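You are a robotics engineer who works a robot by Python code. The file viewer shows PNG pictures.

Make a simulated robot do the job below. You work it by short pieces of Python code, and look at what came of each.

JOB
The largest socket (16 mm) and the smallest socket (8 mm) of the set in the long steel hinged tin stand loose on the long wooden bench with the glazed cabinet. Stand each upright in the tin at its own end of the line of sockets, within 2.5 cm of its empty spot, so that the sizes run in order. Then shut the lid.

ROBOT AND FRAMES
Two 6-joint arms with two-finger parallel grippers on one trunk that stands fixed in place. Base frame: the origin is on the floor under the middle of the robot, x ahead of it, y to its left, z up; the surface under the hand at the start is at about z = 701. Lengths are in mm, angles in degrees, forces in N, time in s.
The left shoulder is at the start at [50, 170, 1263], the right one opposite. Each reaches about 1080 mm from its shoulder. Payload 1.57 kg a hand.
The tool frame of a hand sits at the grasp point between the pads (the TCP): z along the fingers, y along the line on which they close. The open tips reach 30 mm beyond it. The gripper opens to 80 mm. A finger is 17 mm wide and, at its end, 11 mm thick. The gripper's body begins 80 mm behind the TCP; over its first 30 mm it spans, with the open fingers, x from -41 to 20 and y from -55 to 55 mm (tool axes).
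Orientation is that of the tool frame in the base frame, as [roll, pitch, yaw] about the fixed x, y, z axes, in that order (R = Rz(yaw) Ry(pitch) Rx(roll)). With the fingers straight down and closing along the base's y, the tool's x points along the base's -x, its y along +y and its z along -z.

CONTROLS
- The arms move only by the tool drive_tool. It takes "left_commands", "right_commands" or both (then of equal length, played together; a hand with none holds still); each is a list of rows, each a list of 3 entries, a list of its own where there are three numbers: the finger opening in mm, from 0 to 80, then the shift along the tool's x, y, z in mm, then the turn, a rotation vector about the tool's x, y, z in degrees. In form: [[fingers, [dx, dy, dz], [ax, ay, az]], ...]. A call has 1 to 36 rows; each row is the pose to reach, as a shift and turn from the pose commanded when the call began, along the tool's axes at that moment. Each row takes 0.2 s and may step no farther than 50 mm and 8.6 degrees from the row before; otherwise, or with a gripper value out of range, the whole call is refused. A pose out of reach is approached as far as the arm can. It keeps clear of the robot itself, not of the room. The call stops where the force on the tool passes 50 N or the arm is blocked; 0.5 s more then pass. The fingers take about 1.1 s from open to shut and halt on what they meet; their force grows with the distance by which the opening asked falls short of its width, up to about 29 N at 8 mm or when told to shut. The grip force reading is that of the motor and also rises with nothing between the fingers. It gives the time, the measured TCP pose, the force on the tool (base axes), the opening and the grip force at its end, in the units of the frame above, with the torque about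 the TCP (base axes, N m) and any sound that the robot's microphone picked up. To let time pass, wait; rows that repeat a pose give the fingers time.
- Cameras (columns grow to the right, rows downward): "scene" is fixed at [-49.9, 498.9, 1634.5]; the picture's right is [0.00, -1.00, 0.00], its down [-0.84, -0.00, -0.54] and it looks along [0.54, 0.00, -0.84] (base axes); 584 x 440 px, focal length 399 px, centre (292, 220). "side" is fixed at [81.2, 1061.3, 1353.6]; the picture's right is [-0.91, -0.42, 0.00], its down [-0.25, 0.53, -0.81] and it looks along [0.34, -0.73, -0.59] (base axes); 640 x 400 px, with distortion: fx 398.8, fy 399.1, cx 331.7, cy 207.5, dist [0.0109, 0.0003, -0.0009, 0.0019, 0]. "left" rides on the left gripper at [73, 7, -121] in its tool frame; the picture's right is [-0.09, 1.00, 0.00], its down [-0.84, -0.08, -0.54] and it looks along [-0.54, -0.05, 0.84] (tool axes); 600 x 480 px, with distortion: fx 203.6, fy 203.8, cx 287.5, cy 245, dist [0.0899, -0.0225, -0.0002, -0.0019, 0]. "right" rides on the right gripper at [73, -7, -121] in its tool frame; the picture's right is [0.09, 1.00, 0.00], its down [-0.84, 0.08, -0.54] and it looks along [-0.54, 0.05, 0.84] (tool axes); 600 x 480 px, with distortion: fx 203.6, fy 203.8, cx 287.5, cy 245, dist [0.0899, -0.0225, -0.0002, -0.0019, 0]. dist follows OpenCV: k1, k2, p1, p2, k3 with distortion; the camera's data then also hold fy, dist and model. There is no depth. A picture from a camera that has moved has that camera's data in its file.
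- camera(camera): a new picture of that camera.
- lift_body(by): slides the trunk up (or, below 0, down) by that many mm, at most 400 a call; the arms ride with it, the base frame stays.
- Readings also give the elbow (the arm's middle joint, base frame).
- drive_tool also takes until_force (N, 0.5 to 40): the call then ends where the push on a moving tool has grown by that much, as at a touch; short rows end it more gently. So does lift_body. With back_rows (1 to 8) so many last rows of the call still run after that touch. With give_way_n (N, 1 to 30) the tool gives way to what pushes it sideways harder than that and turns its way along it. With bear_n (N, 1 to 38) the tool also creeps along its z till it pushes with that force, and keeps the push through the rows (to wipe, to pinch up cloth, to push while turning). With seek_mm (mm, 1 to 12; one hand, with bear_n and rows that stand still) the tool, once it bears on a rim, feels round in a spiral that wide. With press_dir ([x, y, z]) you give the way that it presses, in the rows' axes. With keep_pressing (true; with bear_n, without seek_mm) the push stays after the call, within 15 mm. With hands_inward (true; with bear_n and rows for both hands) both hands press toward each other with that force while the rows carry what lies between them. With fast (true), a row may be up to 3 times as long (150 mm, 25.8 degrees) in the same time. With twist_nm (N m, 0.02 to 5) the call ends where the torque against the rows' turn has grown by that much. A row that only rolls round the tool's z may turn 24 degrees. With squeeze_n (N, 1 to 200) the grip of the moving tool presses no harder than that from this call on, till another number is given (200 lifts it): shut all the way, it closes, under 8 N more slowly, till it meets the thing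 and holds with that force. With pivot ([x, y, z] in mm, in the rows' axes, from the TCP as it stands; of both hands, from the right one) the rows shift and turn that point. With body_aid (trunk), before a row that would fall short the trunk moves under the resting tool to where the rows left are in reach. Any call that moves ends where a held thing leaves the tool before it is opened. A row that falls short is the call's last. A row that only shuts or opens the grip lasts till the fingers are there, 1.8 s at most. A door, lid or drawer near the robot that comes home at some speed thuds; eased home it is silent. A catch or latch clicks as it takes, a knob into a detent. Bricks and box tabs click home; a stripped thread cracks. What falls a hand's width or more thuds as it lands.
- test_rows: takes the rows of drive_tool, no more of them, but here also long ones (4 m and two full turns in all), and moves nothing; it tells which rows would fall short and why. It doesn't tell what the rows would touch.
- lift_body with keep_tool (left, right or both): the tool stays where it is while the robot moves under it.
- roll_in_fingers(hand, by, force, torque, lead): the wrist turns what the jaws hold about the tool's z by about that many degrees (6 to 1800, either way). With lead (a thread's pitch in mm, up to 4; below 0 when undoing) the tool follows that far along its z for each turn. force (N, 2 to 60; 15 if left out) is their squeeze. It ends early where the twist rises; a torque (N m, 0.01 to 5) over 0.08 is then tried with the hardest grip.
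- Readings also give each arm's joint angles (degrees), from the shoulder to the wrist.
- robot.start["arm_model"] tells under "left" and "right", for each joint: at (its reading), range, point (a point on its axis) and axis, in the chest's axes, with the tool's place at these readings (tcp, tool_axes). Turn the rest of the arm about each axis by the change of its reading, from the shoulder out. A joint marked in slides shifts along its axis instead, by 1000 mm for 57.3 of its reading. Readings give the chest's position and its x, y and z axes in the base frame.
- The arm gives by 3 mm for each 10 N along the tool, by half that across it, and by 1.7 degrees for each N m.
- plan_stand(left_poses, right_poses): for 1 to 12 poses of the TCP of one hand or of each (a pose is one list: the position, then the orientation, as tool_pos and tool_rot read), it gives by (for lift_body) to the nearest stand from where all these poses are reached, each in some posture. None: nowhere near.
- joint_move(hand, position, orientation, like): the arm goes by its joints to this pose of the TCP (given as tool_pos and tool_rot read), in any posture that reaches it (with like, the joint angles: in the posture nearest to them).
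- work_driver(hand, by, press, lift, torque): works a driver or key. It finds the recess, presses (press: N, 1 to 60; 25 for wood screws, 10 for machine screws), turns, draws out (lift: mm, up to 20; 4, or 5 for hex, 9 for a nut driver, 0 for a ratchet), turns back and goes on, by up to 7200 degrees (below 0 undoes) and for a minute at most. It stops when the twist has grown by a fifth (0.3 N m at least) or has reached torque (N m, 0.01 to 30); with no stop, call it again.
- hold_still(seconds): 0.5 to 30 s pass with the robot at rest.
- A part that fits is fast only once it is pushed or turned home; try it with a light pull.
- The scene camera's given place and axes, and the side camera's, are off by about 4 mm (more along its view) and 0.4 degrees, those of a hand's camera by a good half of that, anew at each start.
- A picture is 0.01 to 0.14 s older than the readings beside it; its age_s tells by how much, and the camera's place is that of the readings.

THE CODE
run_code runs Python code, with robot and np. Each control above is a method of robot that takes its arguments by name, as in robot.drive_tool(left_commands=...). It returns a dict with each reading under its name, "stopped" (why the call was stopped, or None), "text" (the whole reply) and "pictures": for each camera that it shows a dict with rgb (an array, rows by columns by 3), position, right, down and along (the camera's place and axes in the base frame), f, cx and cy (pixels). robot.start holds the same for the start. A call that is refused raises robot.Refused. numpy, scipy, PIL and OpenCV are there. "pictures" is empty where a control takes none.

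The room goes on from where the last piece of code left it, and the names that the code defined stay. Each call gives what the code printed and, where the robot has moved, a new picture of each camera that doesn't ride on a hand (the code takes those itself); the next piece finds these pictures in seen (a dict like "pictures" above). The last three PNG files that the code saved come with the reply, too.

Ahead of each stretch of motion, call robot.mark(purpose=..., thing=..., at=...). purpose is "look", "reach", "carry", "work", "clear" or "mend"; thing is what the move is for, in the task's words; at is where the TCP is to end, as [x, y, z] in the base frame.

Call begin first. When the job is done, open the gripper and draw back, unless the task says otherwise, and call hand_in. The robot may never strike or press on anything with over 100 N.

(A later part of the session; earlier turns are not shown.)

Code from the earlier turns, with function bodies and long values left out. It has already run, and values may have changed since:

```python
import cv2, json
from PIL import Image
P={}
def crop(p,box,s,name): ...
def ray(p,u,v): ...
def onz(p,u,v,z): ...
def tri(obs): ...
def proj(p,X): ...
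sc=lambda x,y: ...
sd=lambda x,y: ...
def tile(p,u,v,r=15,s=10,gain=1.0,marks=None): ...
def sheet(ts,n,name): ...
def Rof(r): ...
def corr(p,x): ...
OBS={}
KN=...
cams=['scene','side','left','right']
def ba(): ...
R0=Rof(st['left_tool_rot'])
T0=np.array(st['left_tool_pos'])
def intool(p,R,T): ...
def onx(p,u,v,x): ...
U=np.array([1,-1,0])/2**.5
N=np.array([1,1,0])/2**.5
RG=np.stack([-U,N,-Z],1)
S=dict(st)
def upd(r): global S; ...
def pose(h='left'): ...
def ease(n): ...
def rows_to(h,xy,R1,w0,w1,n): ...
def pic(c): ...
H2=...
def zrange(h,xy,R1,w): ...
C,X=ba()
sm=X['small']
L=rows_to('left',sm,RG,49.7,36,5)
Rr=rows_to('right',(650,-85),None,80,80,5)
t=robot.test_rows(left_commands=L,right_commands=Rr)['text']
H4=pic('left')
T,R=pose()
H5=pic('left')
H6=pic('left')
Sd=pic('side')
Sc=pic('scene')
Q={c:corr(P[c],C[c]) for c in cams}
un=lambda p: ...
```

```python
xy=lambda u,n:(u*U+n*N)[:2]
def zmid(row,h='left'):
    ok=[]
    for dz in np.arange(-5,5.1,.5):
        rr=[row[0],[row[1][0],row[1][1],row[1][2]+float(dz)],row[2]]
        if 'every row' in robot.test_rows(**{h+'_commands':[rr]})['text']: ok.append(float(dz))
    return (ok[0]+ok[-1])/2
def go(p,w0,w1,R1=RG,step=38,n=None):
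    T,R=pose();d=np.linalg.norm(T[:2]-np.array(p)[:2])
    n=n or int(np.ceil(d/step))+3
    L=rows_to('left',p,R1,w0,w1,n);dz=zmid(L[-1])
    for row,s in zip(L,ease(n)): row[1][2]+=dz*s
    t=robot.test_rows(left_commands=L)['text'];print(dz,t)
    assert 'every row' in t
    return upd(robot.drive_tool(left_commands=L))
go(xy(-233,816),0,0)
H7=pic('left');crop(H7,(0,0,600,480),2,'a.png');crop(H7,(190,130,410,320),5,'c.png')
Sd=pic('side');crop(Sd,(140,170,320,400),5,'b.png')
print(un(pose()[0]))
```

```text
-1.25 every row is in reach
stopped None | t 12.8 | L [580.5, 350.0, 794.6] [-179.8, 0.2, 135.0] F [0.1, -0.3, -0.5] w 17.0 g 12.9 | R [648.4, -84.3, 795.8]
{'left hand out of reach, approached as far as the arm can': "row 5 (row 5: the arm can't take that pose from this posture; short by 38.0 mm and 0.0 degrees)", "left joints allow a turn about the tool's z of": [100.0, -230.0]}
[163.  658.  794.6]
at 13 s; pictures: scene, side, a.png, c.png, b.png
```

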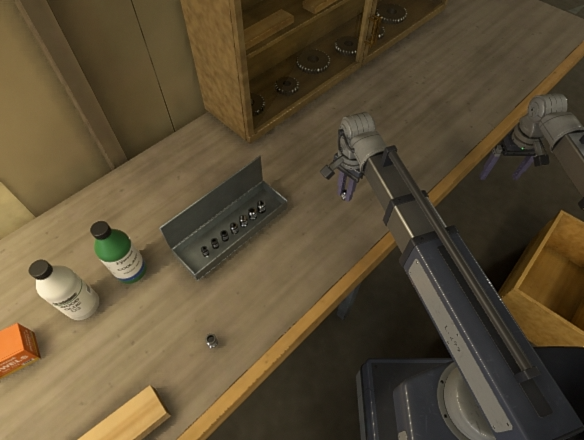

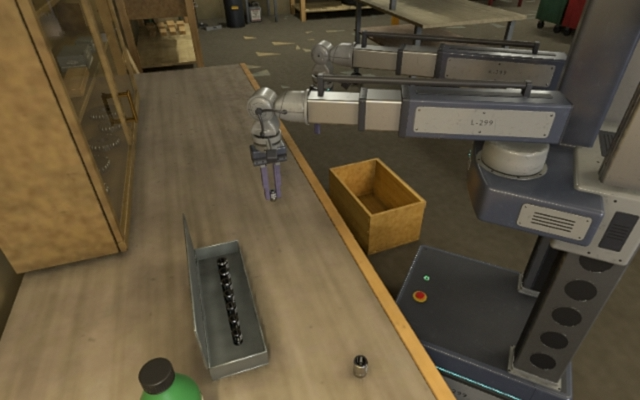

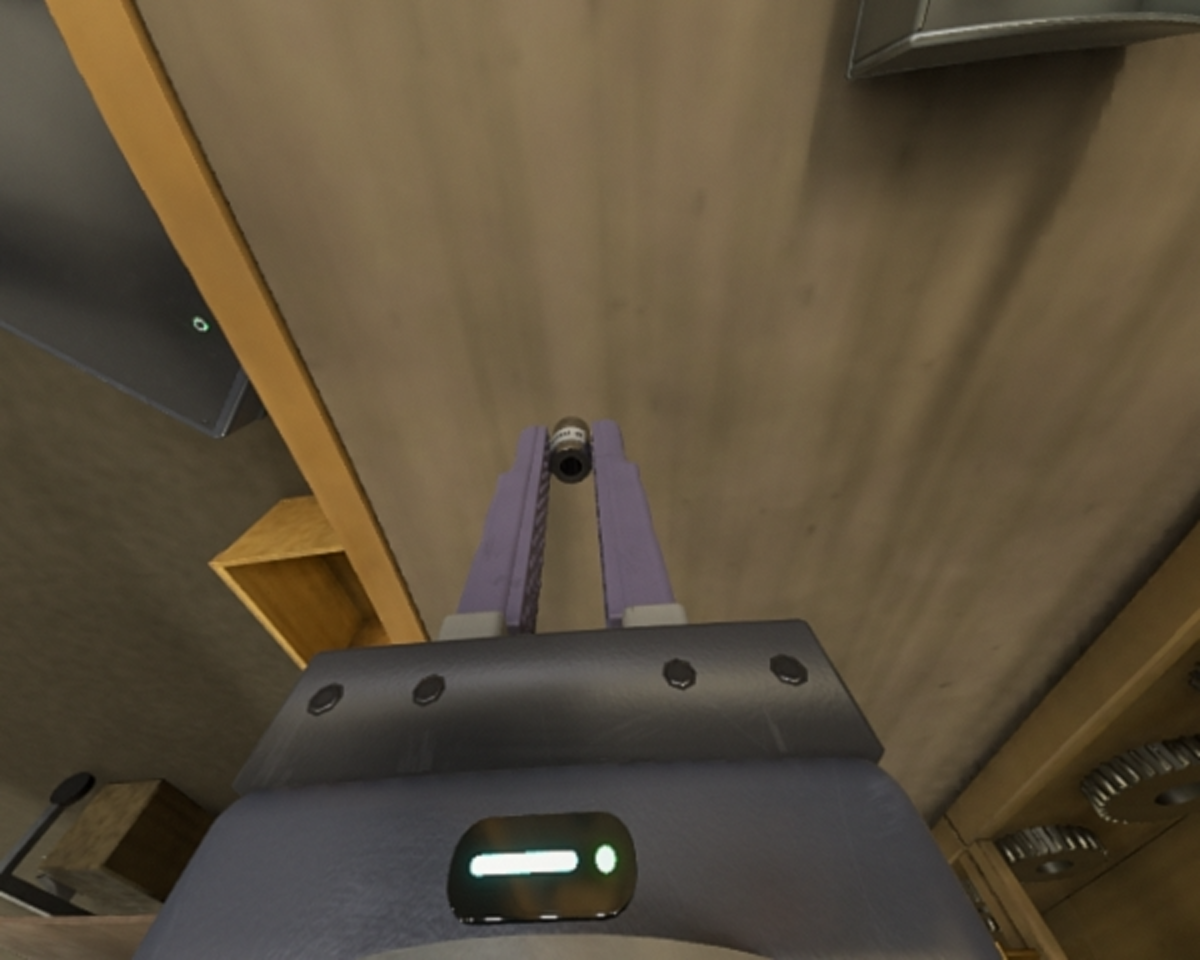

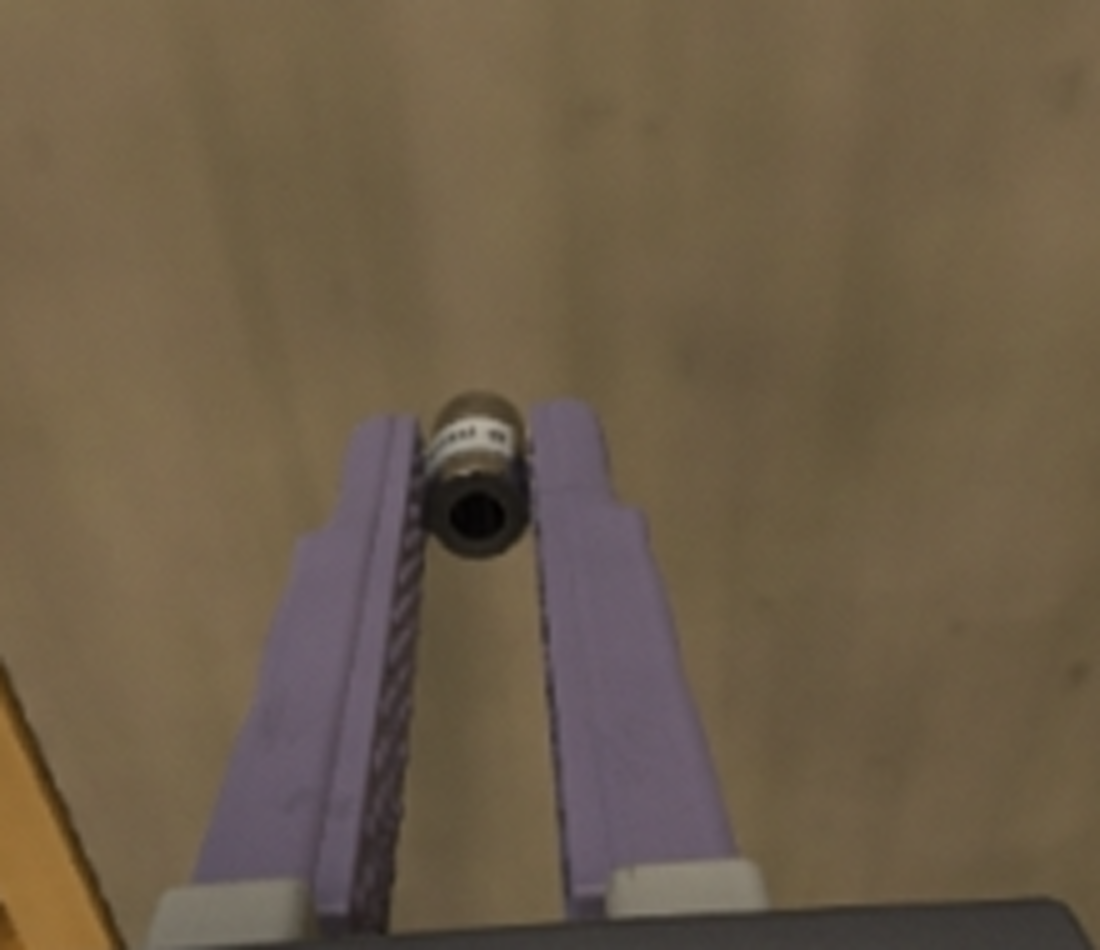

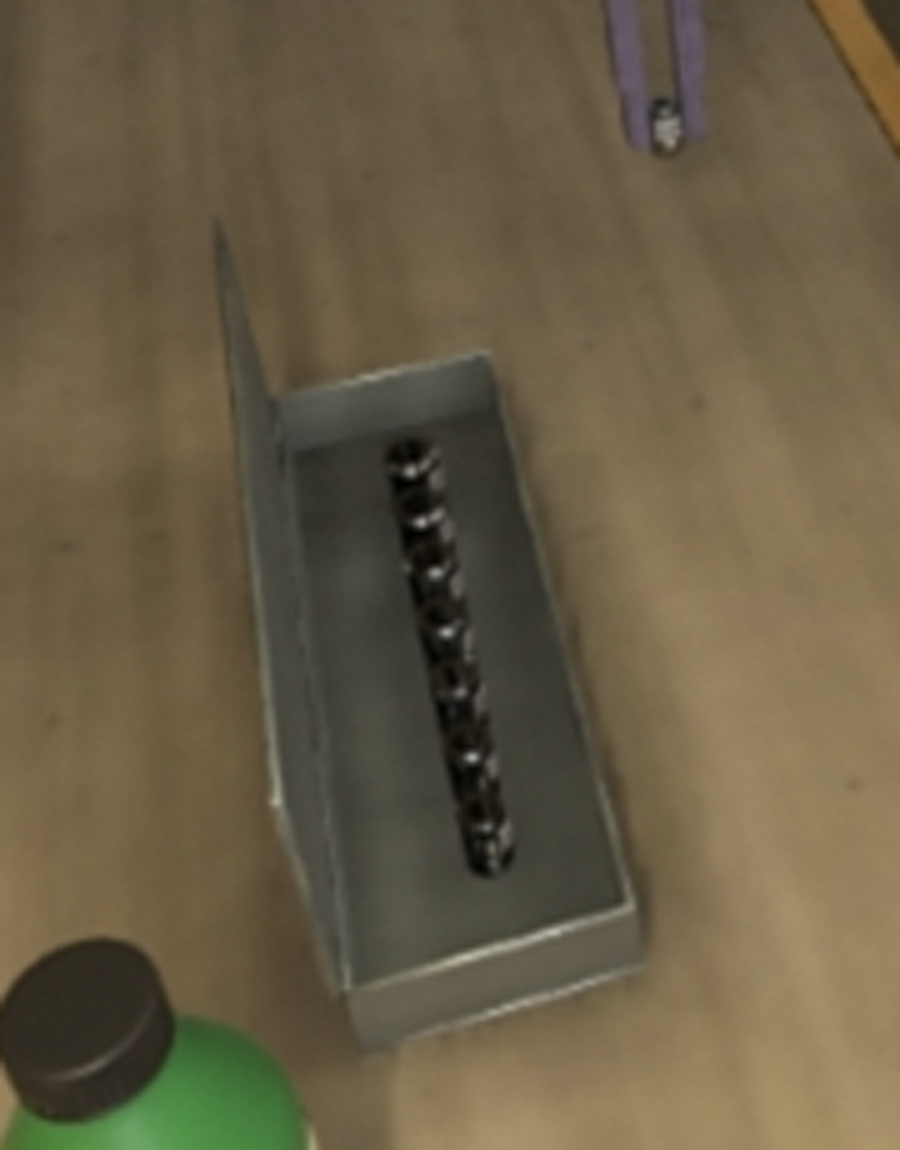

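```python
print(S['text'])
def zlim(row,h='left'):
    def ok(dz):
        rr=[row[0],[row[1][0],row[1][1],row[1][2]+float(dz)],row[2]]
        return 'every row' in robot.test_rows(**{h+'_commands':[rr]})['text']
    c=[d for d in(0,2,-2,4,-4,6,-6) if ok(d)][0];out=[]
    for sg in(-1,1):
        a,b=c,c+sg*8
        for i in range(7):
            m=(a+b)/2
            if ok(m):a=m
            else:b=m
        out.append(round(a,2))
    return out
L=rows_to('left',xy(-233,816),RG,0,0,15)
print(zlim([0,[0,0,0],[0,0,0]]))
for i in(0,2,4,7,10,14): print(np.round(L[i][1],1),zlim(L[i]))
p=xy(-233,816)
print(robot.plan_stand(left_poses=[[p[0],p[1],795,180,0,135]])['text'])
```

```text
t: 12.8
left_tool_pos: [580.5, 350.0, 794.6]
left_tool_rot: [-179.8, 0.2, 135.0]
left_ft_force: [0.1, -0.3, -0.5]
left_wrist_torque: [0.02, 0.03, -0.01]
left_gripper_width: 17.0
left_grip_force: 12.9
left_joint angles: [18.9, 0.0, 3.9, 5.3, 0.2, -90.1, -63.7]
left_elbow: [487.3, 319.1, 1019.3]
left hand out of reach, approached as far as the arm can: row 5 (row 5: the arm can't take that pose from this posture; short by 38.0 mm and 0.0 degrees)
right_tool_pos: [648.4, -84.3, 795.8]
right_tool_rot: [179.9, -0.1, 180.0]
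right_ft_force: [1.0, -0.7, -0.7]
right_wrist_torque: [0.03, 0.01, 0.01]
right_gripper_width: 80.2
right_grip_force: 0.1
right_joint angles: [-8.1, 0.0, 5.1, 6.6, 0.0, -90.1, 8.1]
right_elbow: [549.5, -100.4, 1018.3]
left joints allow a turn about the tool's z of: [100.0, -230.0]
trunk travel left (down, up): [-521.0, 449.0]
chest position: [0.2, 0.5, 1015.6]
chest axes: [[1.0, -0.0002, -0.0005], [0.0002, 1.0, -0.0003], [0.0005, 0.0003, 1.0]]
[-3.81, 2.12]
[ 8.2  3.3 -0. ] [-3.19, 1.75]
[49.5 19.8 -0.2] [-3.56, 1.38]
[115.5  46.1  -0.6] [-4.44, 0.5]
[214.5  85.6  -1. ] [-5.75, -0.94]
[313.5 125.1  -1.5] [-5.69, -1.38]
[396.  158.   -1.9] [-5.69, -1.75]
by: 0.0
at 13 s; pictures: scene, side
```

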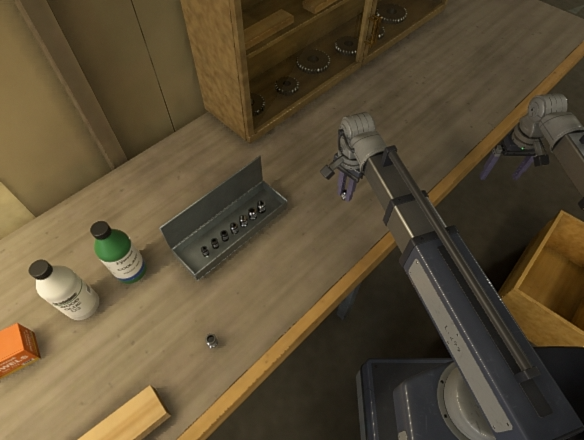

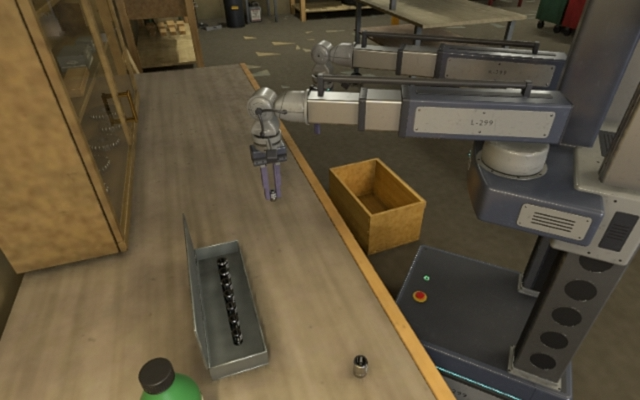

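```python
def jgo(p,yaw=135):
    T,R=pose();z=S['chest position'][2]-219.5
    a=np.degrees(np.arctan2(p[1]-170,p[0]-49));e=(np.hypot(p[1]-170,p[0]-49)-400)*.0573
    like=[a,0,e/2-.7,e/2+.7,0,-90,yaw-180-a]
    return upd(robot.joint_move(hand='left',position=[float(p[0]),float(p[1]),z],orientation=[180,0,yaw],like=[float(v) for v in like]))
jgo(xy(-233,816))
H8=pic('left');crop(H8,(0,0,600,480),2,'a.png');crop(H8,(190,130,410,320),5,'c.png')
Sd=pic('side');crop(Sd,(140,170,320,400),5,'b.png')
print(un(pose()[0]))
```

```text
stopped None | t 15.3 | L [411.6, 742.2, 793.9] [179.9, 0.0, 135.1] F [0.7, -0.6, -0.8] w 17.0 g 12.4 | R [648.5, -84.1, 796.0]
[-233.8  815.9  793.9]
at 15 s; pictures: scene, side, a.png, c.png, b.png
```

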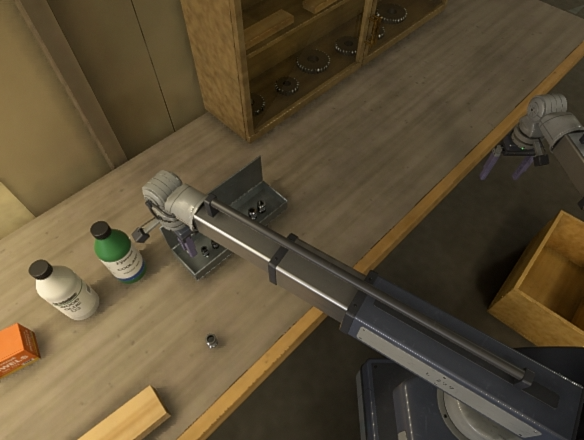

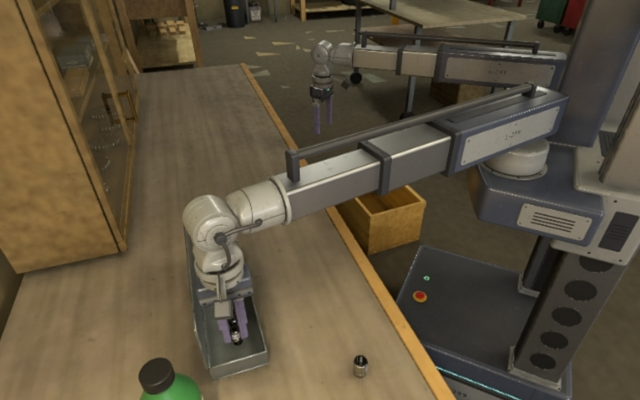

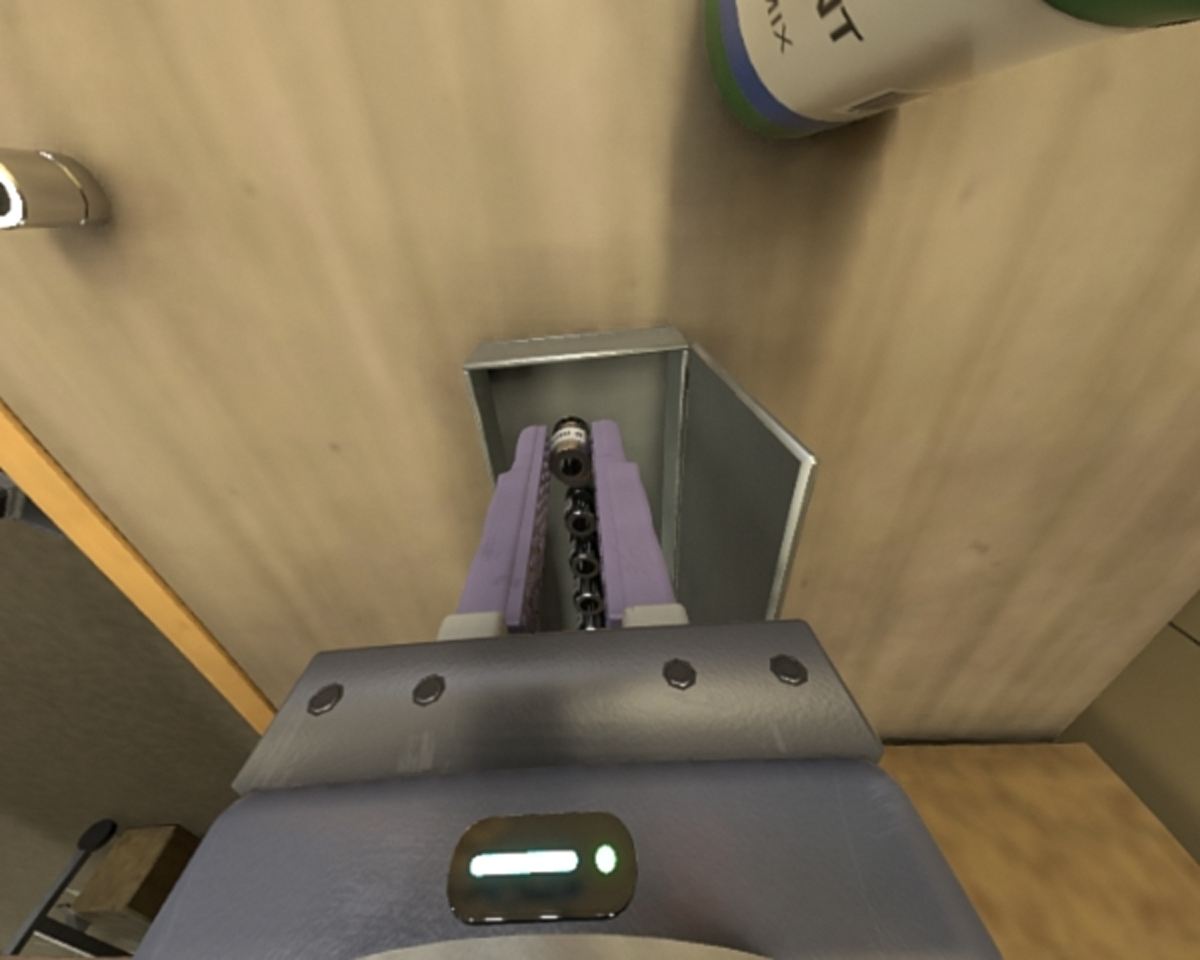

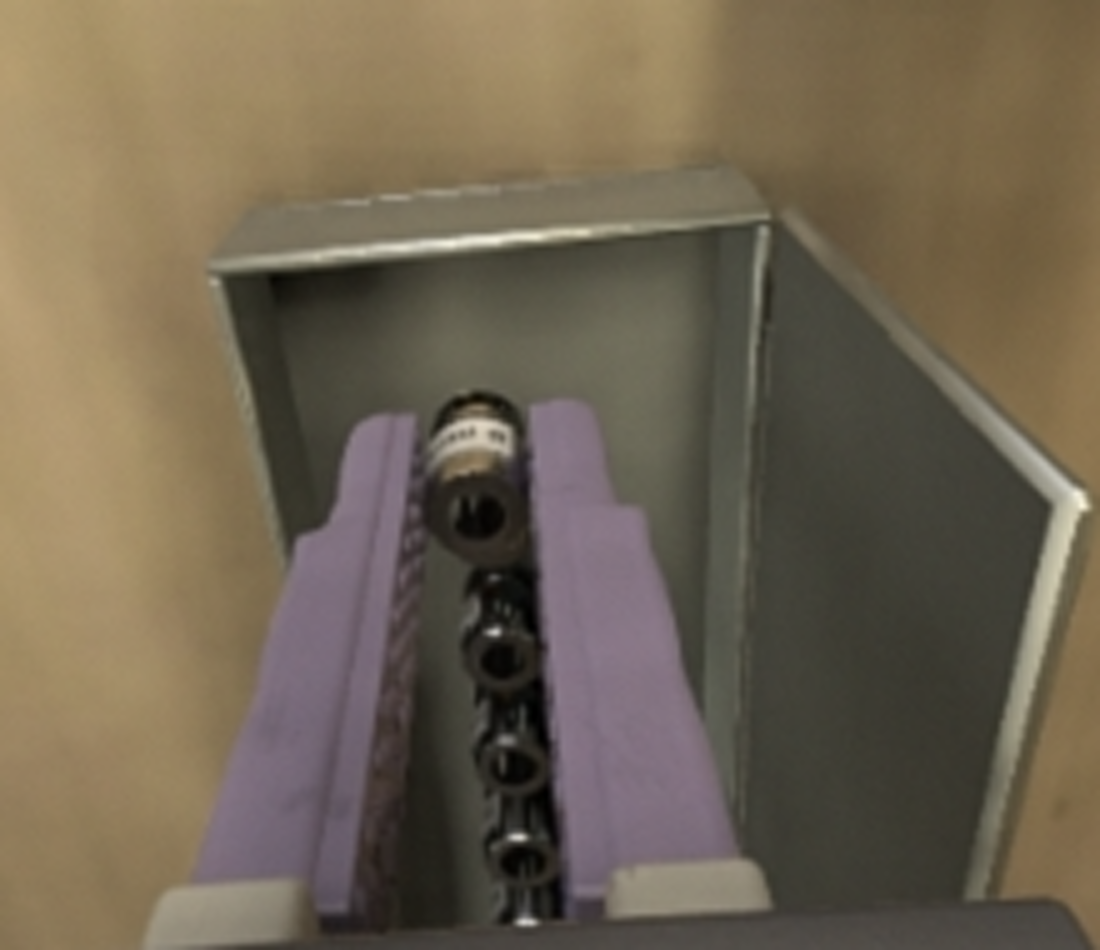

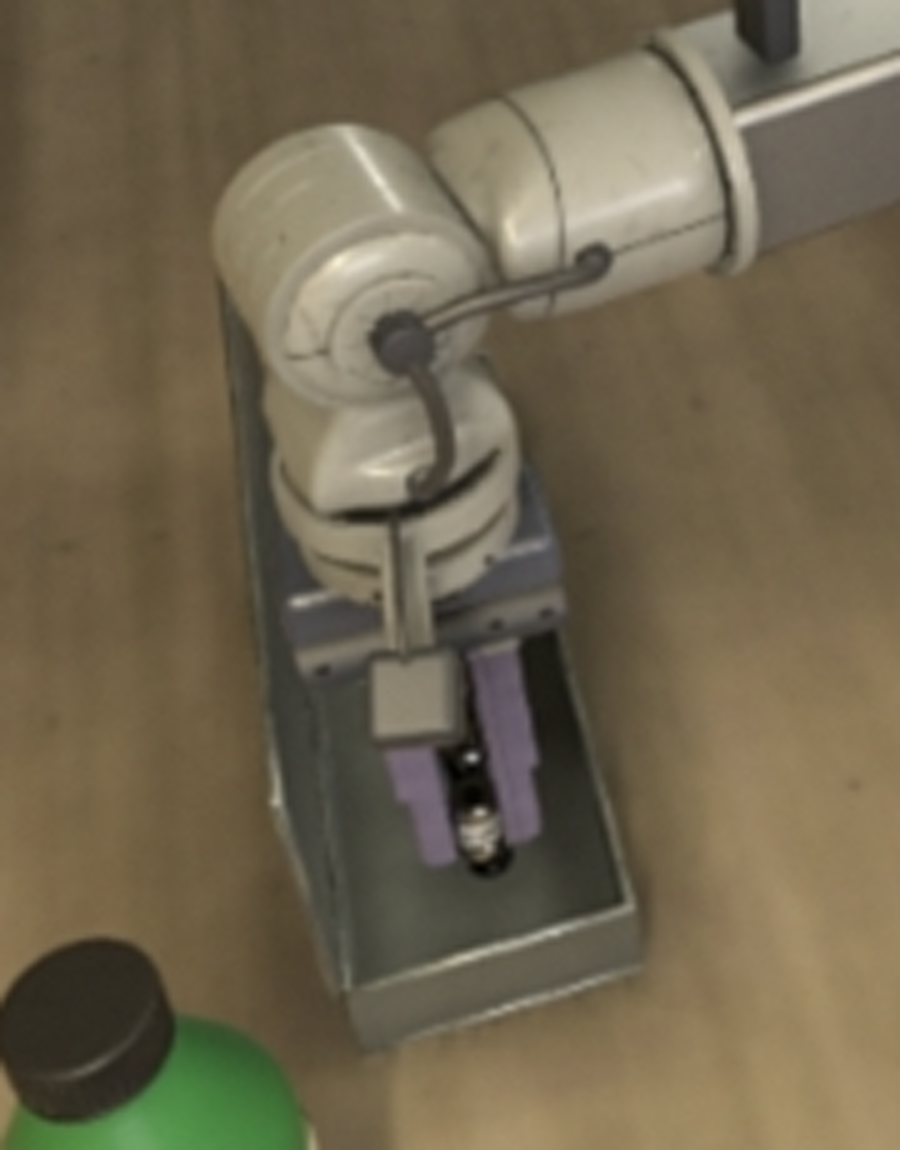

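```python
h8=lambda x,y:(H8,190+(x+.5)/5-.5,130+(y+.5)/5-.5)
OBS['rim front near'].append(h8(212,268));OBS['rim back near'].append(h8(765,215));OBS['lid near'].append(h8(1075,500));OBS['bottom front near'].append(h8(250,207))
OBS['rim front far'].append((H7,456.5,19.5))
C,X=ba()
q=corr(H8,C['left'])
for k in ['rim front near','rim front far','rim back near','rim back far','lid near','lid far']: print(k,un(X[k]))
for x,y in[(502,657),(512,764),(522,855)]: print('socket',un(onz(q,*h8(x,y)[1:],729)))
for x,y in[(1055,507),(1090,497)]: print('lid top',un(onz(q,*h8(x,y)[1:],X['lid near'][2])))
for x,y in[(775,212),(792,208)]: print('lid base',un(onz(q,*h8(x,y)[1:],733)))
print('big',onz(q,42,99,701), onz(q,-3,98,728))
```

```text
scene [-0.21, -2.19, -7.23, -0.07, 0.52, -0.5]
side [3.14, 0.56, -1.03, -0.21, 0.04, -0.16]
left [1.66, -1.33, -1.48, 0.22, 0.11, 0.12]
right [-1.37, -1.31, 6.39, 0.32, 0.04, -0.13]
rim front near [361.  728.8 733.4] [0.3, 0.3, 0.1]
rim front far [585.9 505.7 732.7] [0.3, 0.3, 0.0]
rim back near [429.5 797.7 734. ] [0.4, 0.1, 0.1]
rim back far [652.2 574.7 734.3] [0.0, 0.0]
lid near [432.1 800.  837.2] [0.9, 0.3, 0.1]
lid far [656.2 577.6 839.8] [0.1, 0.1]
bottom front near [359.8 731.6 701.3] [0.1, 0.4, 0.2]
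big top [203.7 673.7 732.2] [0.2, 0.1]
small [618.2 264.2 726.5] [1.0, 0.4, 0.5, 0.3, 0.3, 0.7]
cab [821.7 624.2 707.4] [2.7, 0.2, 0.5, 0.3, 0.5]
box1 [ 699.5 -885.6  235. ] [0.4, 1.5, 0.1, 0.8, 2.1]
box2 [ 898.2 -652.9  237.7] [0.2, 0.1, 0.2, 0.8]
box3 [ 539.1 -338.9  243.2] [0.1, 0.4, 0.3]
benchend [1471.  -772.3  700.8] [0.3, 0.2]
f1 [ 793.4  216.5 1011.3] [0.5, 0.3]
f2 [ 793.4  125.8 1012. ] [0.5, 0.2]
f3 [ 814.4   78.6 1011.7] [0.3]
f4 [ 814.5  -11.5 1011.9] [0.1]
btn [204.4 -48.3 258.7] [0.4, 0.5, 0.5]
t0 [641.6 224.1 757.5] [0.6]
t1 [654.4 215.5 757.4] [0.7]
t2 [669.4 265.8 757.5] [0.6]
t3 [682.4 257.  757.5] [0.5]
tt0 [ 785.9  131.  1012.3] [0.8]
tt1 [ 801.3  130.9 1012.2] [0.2]
tt2 [ 785.8  211.3 1012.3] [0.8]
tt3 [ 801.4  211.3 1012.3] [0.5]
rim front near [-260.   770.6  733.4]
rim front far [ 56.7 771.9 732.7]
rim back near [-260.4  867.8  734. ]
rim back far [ 54.8 867.5 734.3]
lid near [-260.2  871.2  837.2]
lid far [ 55.6 872.4 839.8]
socket [-165.8  814.4  729. ]
socket [-132.5  814.1  729. ]
socket [-100.3  814.2  729. ]
lid top [-259.6  869.7  837.2]
lid top [-260.3  872.4  837.2]
lid base [-260.6  869.7  733. ]
lid base [-260.9  872.6  733. ]
big [210.7 675.4 701. ] [205.9 671.4 728. ]
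at 15 s; pictures: none, as the robot has not moved
```

```python
r=upd(robot.lift_body(by=-54,until_force=3));print(r['chest position'],r['left_wrist_torque'])
H9=pic('left');crop(H9,(170,130,500,340),3.5,'a.png')
sheet([tile(H8,285,228,40,7,1.3,[]),tile(H9,285,228,40,7,1.3,[])],2,'c.png')
Sd=pic('side');crop(Sd,(170,270,300,400),7,'b.png')
```

```text
stopped the force on the tool changed by as much as was asked; the commanded pose is now the measured one | t 19.2 | L [412.3, 741.5, 743.0] [179.9, 0.0, 135.2] F [0.3, 0.1, 0.0] w 16.5 g 12.8 | R [647.9, -83.2, 744.8]
[0.3, 1.0, 963.9] [-0.01, 0.03, 0.0]
at 19 s; pictures: scene, side, a.png, c.png, b.png
```

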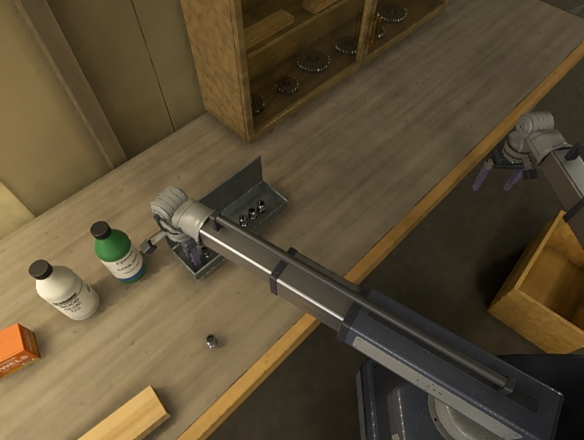

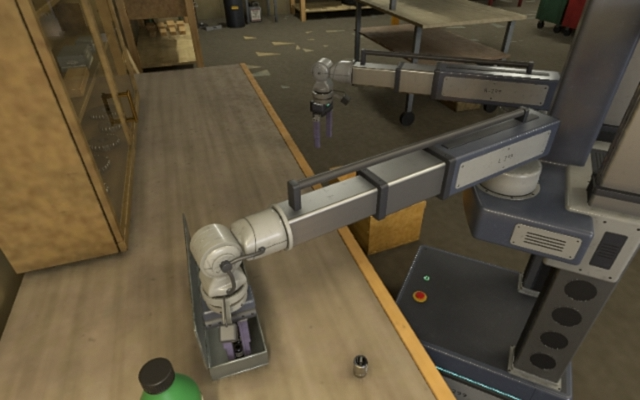

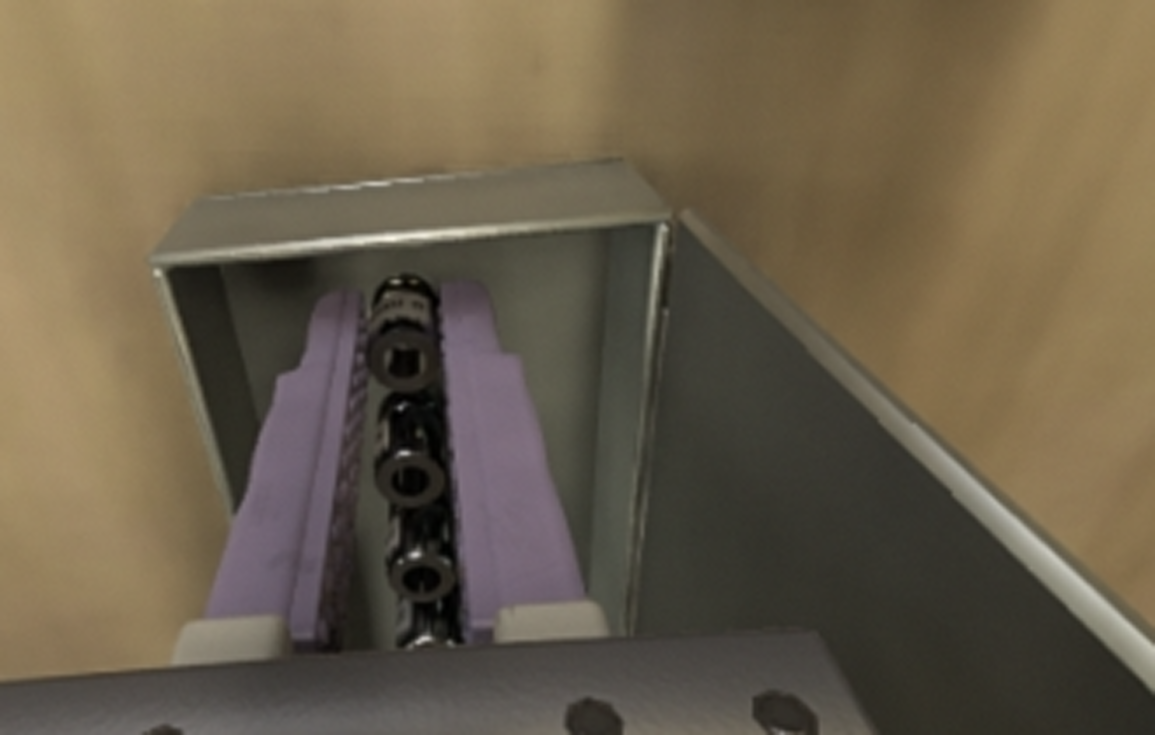

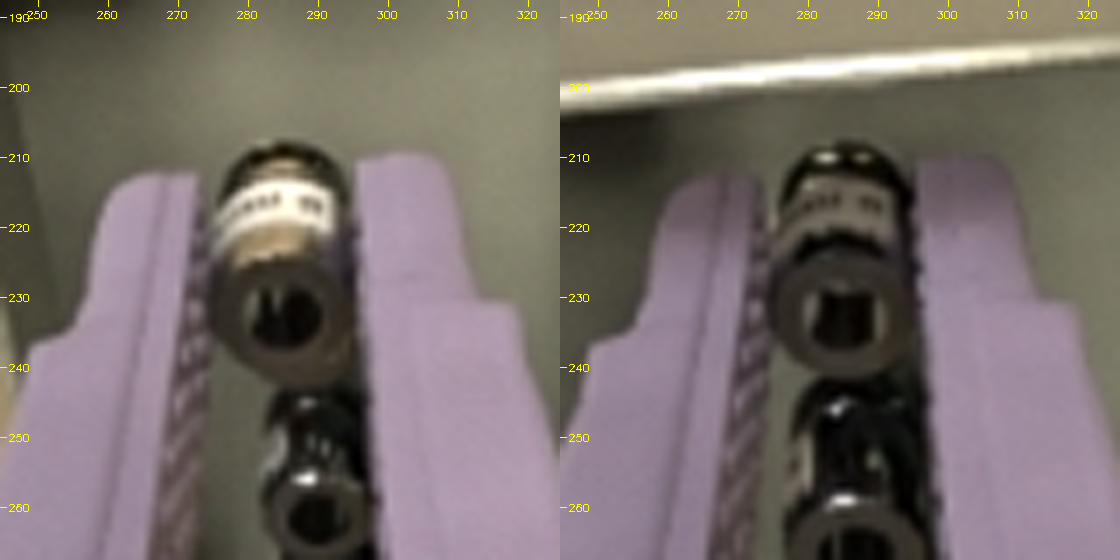

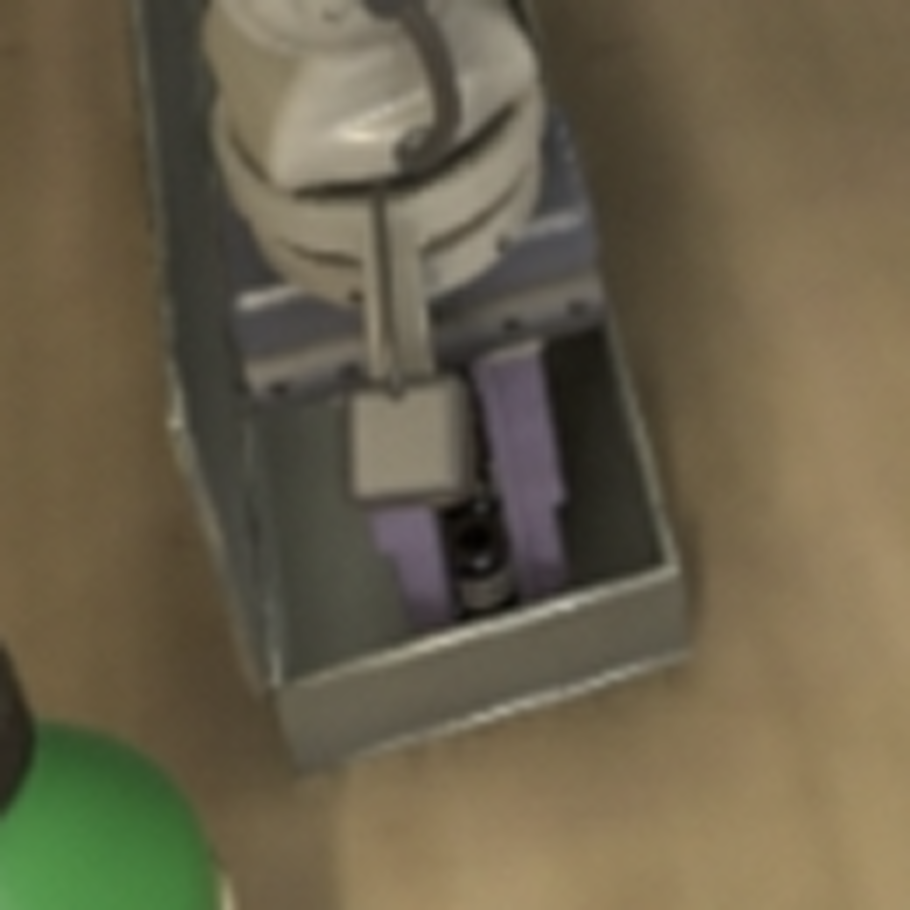

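```python
robot.mark(purpose='clear',thing='smallest socket (8 mm)',at=[412,742,790])
upd(robot.drive_tool(left_commands=[[35,[0,0,0],[0,0,0]]]))
r=upd(robot.lift_body(by=47))
H10=pic('left');crop(H10,(190,130,430,320),4.5,'a.png')
q=corr(H10,C['left']);print(proj(q,[X['lid near'],X['rim front near']]))
big=np.array([204.5,673.2])
if r['stopped'] is None:
    robot.mark(purpose='reach',thing='largest socket (16 mm)',at=[big[0],big[1],740])
    jgo(big)
    H11=pic('left');crop(H11,(220,150,360,290),7,'b.png')
    T,R=pose();print(proj(corr(H11,C['left']),[[T[0],T[1],728],[T[0],T[1],701]]))
```

```text
stopped None | t 19.9 | L [413.4, 742.2, 743.6] [180.0, 0.0, 135.2] F [-1.0, 0.3, -0.1] w 34.8 g 0.0 | R [648.1, -83.5, 744.5]
{'left_mean force': [-0.11, 0.25, -0.36], 'right_mean force': [0.1, 0.35, 0.11], "left joints allow a turn about the tool's z of": [70.0, -270.0]}
stopped None | t 20.9 | L [412.2, 742.9, 791.6] [180.0, 0.0, 135.2] F [0.0, 0.5, -0.1] w 34.8 g 0.1 | R [648.7, -83.3, 791.4]
[[409.4 234. ]
 [229.6 184.2]]
stopped None | t 23.1 | L [204.9, 672.5, 791.4] [180.0, 0.0, 135.1] F [-0.1, -0.6, 0.2] w 34.8 g 0.1 | R [648.3, -83.7, 790.9]
[[284.7 206.5]
 [284.9 196.8]]
at 23 s; pictures: scene, side, a.png, b.png
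```

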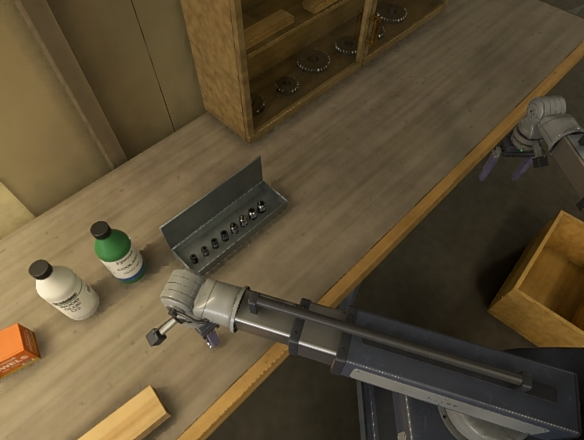

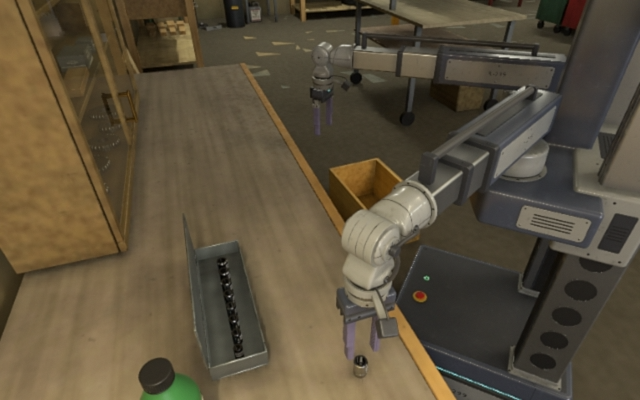

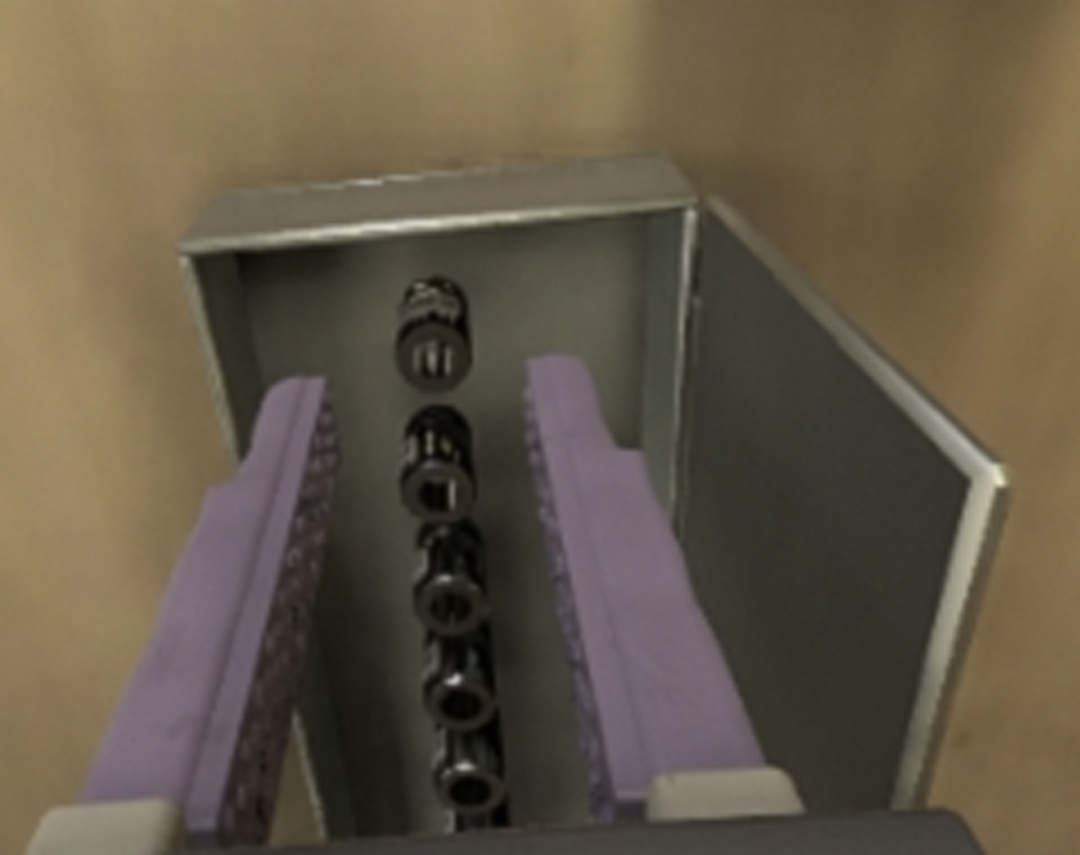

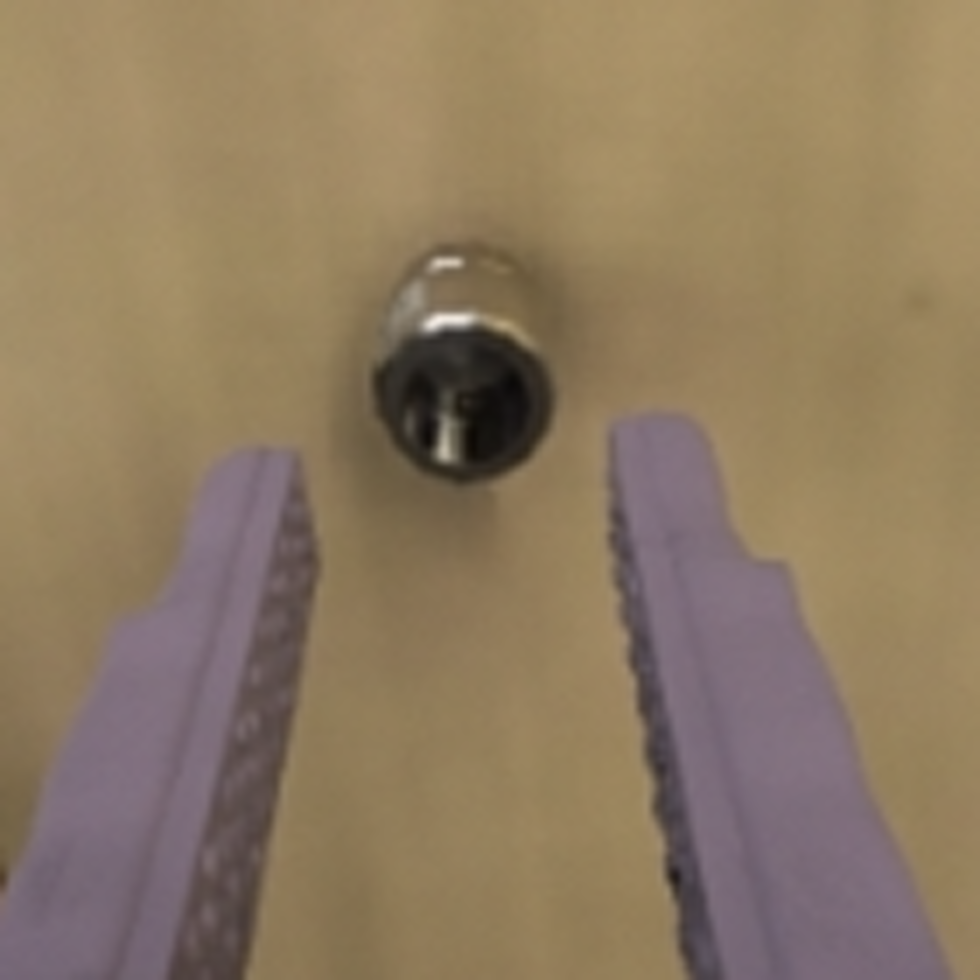

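```python
r=upd(robot.lift_body(by=-50));cz=r['chest position'][2]
H12=pic('left')
if r['stopped'] is None and np.linalg.norm(r['left_ft_force'])<3:
    upd(robot.drive_tool(left_commands=[[0,[0,0,0],[0,0,0]]],squeeze_n=15))
    H13=pic('left')
    if 19<S['left_gripper_width']<28:
        p=xy(32,815.5)
        robot.mark(purpose='carry',thing='largest socket (16 mm)',at=[p[0],p[1],744])
        upd(robot.lift_body(by=55))
    H14=pic('left')
    sheet([tile(h,285,228,40,5,1.3,[]) for h in(H12,H13,H14)],3,'a.png')
print(cz)
# joint-space path to the big end
a0=np.arctan2(big[1]-170,big[0]-49);r0=np.hypot(big[1]-170,big[0]-49);a1=np.arctan2(p[1]-170,p[0]-49);r1=np.hypot(p[1]-170,p[0]-49)
for s in np.linspace(0,1,9):
    a=a0+(a1-a0)*s;rr=r0+(r1-r0)*s;print(un(np.array([49+rr*np.cos(a),170+rr*np.sin(a),0])))
```

```text
stopped None | t 24.3 | L [204.6, 672.7, 740.6] [-180.0, 0.1, 135.2] F [0.8, -0.1, -0.1] w 34.8 g 0.1 | R [646.8, -83.4, 740.9]
stopped None | t 25.6 | L [204.6, 672.5, 740.5] [-179.9, 0.2, 135.2] F [0.5, -0.3, 0.6] w 25.6 g 14.8 | R [646.8, -83.9, 740.8]
{'left_mean force': [0.11, 0.1, 0.29], 'right_mean force': [0.37, 0.15, -0.04], "left joints allow a turn about the tool's z of": [50.0, -290.0]}
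stopped None | t 26.9 | L [205.7, 672.8, 796.3] [-179.9, 0.2, 135.2] F [-0.5, -0.2, -1.3] w 25.6 g 14.4 | R [648.1, -83.0, 796.8]
961.6
[-331.4  620.6    0. ]
[-299.2  655.9    0. ]
[-262.7  689.     0. ]
[-222.2  719.4    0. ]
[-177.9  746.5    0. ]
[-130.   770.1    0. ]
[-78.8 789.8   0. ]
[-24.7 805.    0. ]
[ 32.  815.5   0. ]
at 27 s; pictures: scene, side, a.png
```

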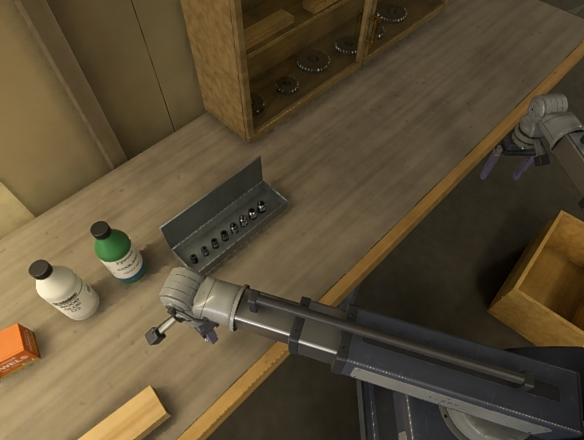

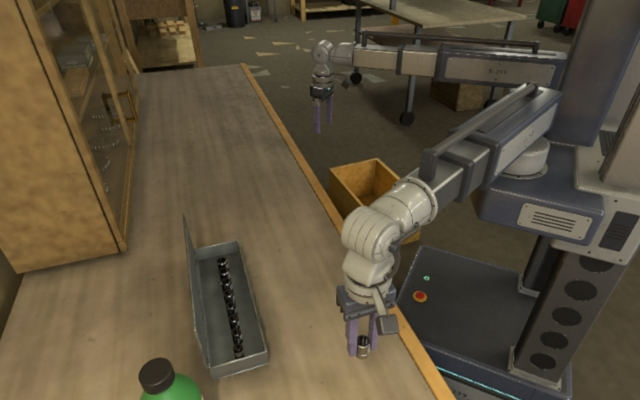

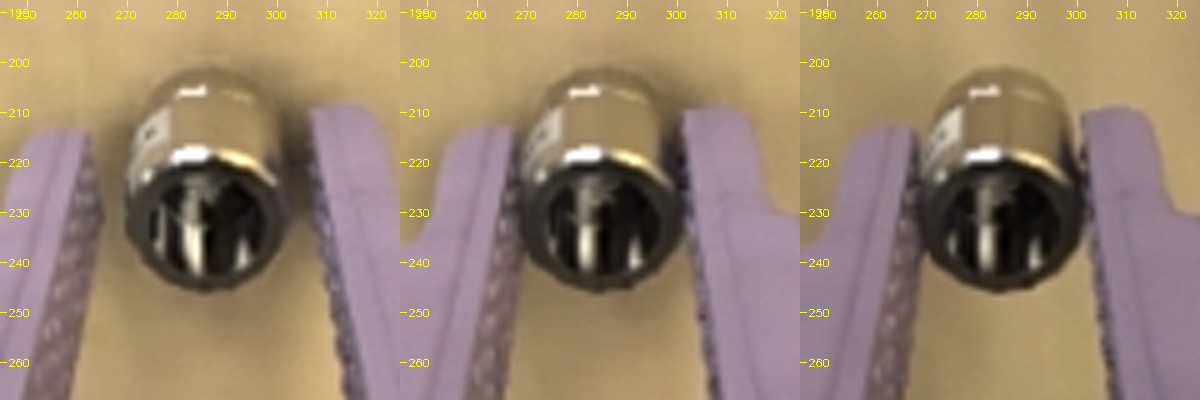

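```python
jgo(xy(31,816))
H15=pic('left');q=corr(H15,C['left']);T,R=pose();print(un(T))
im=H15['rgb'][60:320,150:470];s=3.6;im=cv2.resize(im,None,fx=s,fy=s,interpolation=cv2.INTER_CUBIC)
for z,col in((703.5,(0,255,0)),(730,(255,0,0))):
    for a in np.linspace(0,6.28,24):
        u,v=proj(q,[T[0]+12.8*np.cos(a),T[1]+12.8*np.sin(a),z])[0];cv2.circle(im,(int((u-150+.5)*s),int((v-60+.5)*s)),1,col,-1)
Image.fromarray(im).save('a.png');crop(H15,(0,0,600,480),2,'c.png')
Sd=pic('side');crop(Sd,(160,170,290,330),6,'b.png')
```

```text
stopped None | t 29.2 | L [598.9, 554.2, 795.6] [-179.9, 0.2, 135.2] F [-0.3, 0.1, 0.1] w 25.6 g 14.3 | R [648.5, -83.2, 796.5]
[ 31.6 815.4 795.6]
at 29 s; pictures: scene, side, a.png, c.png, b.png
```

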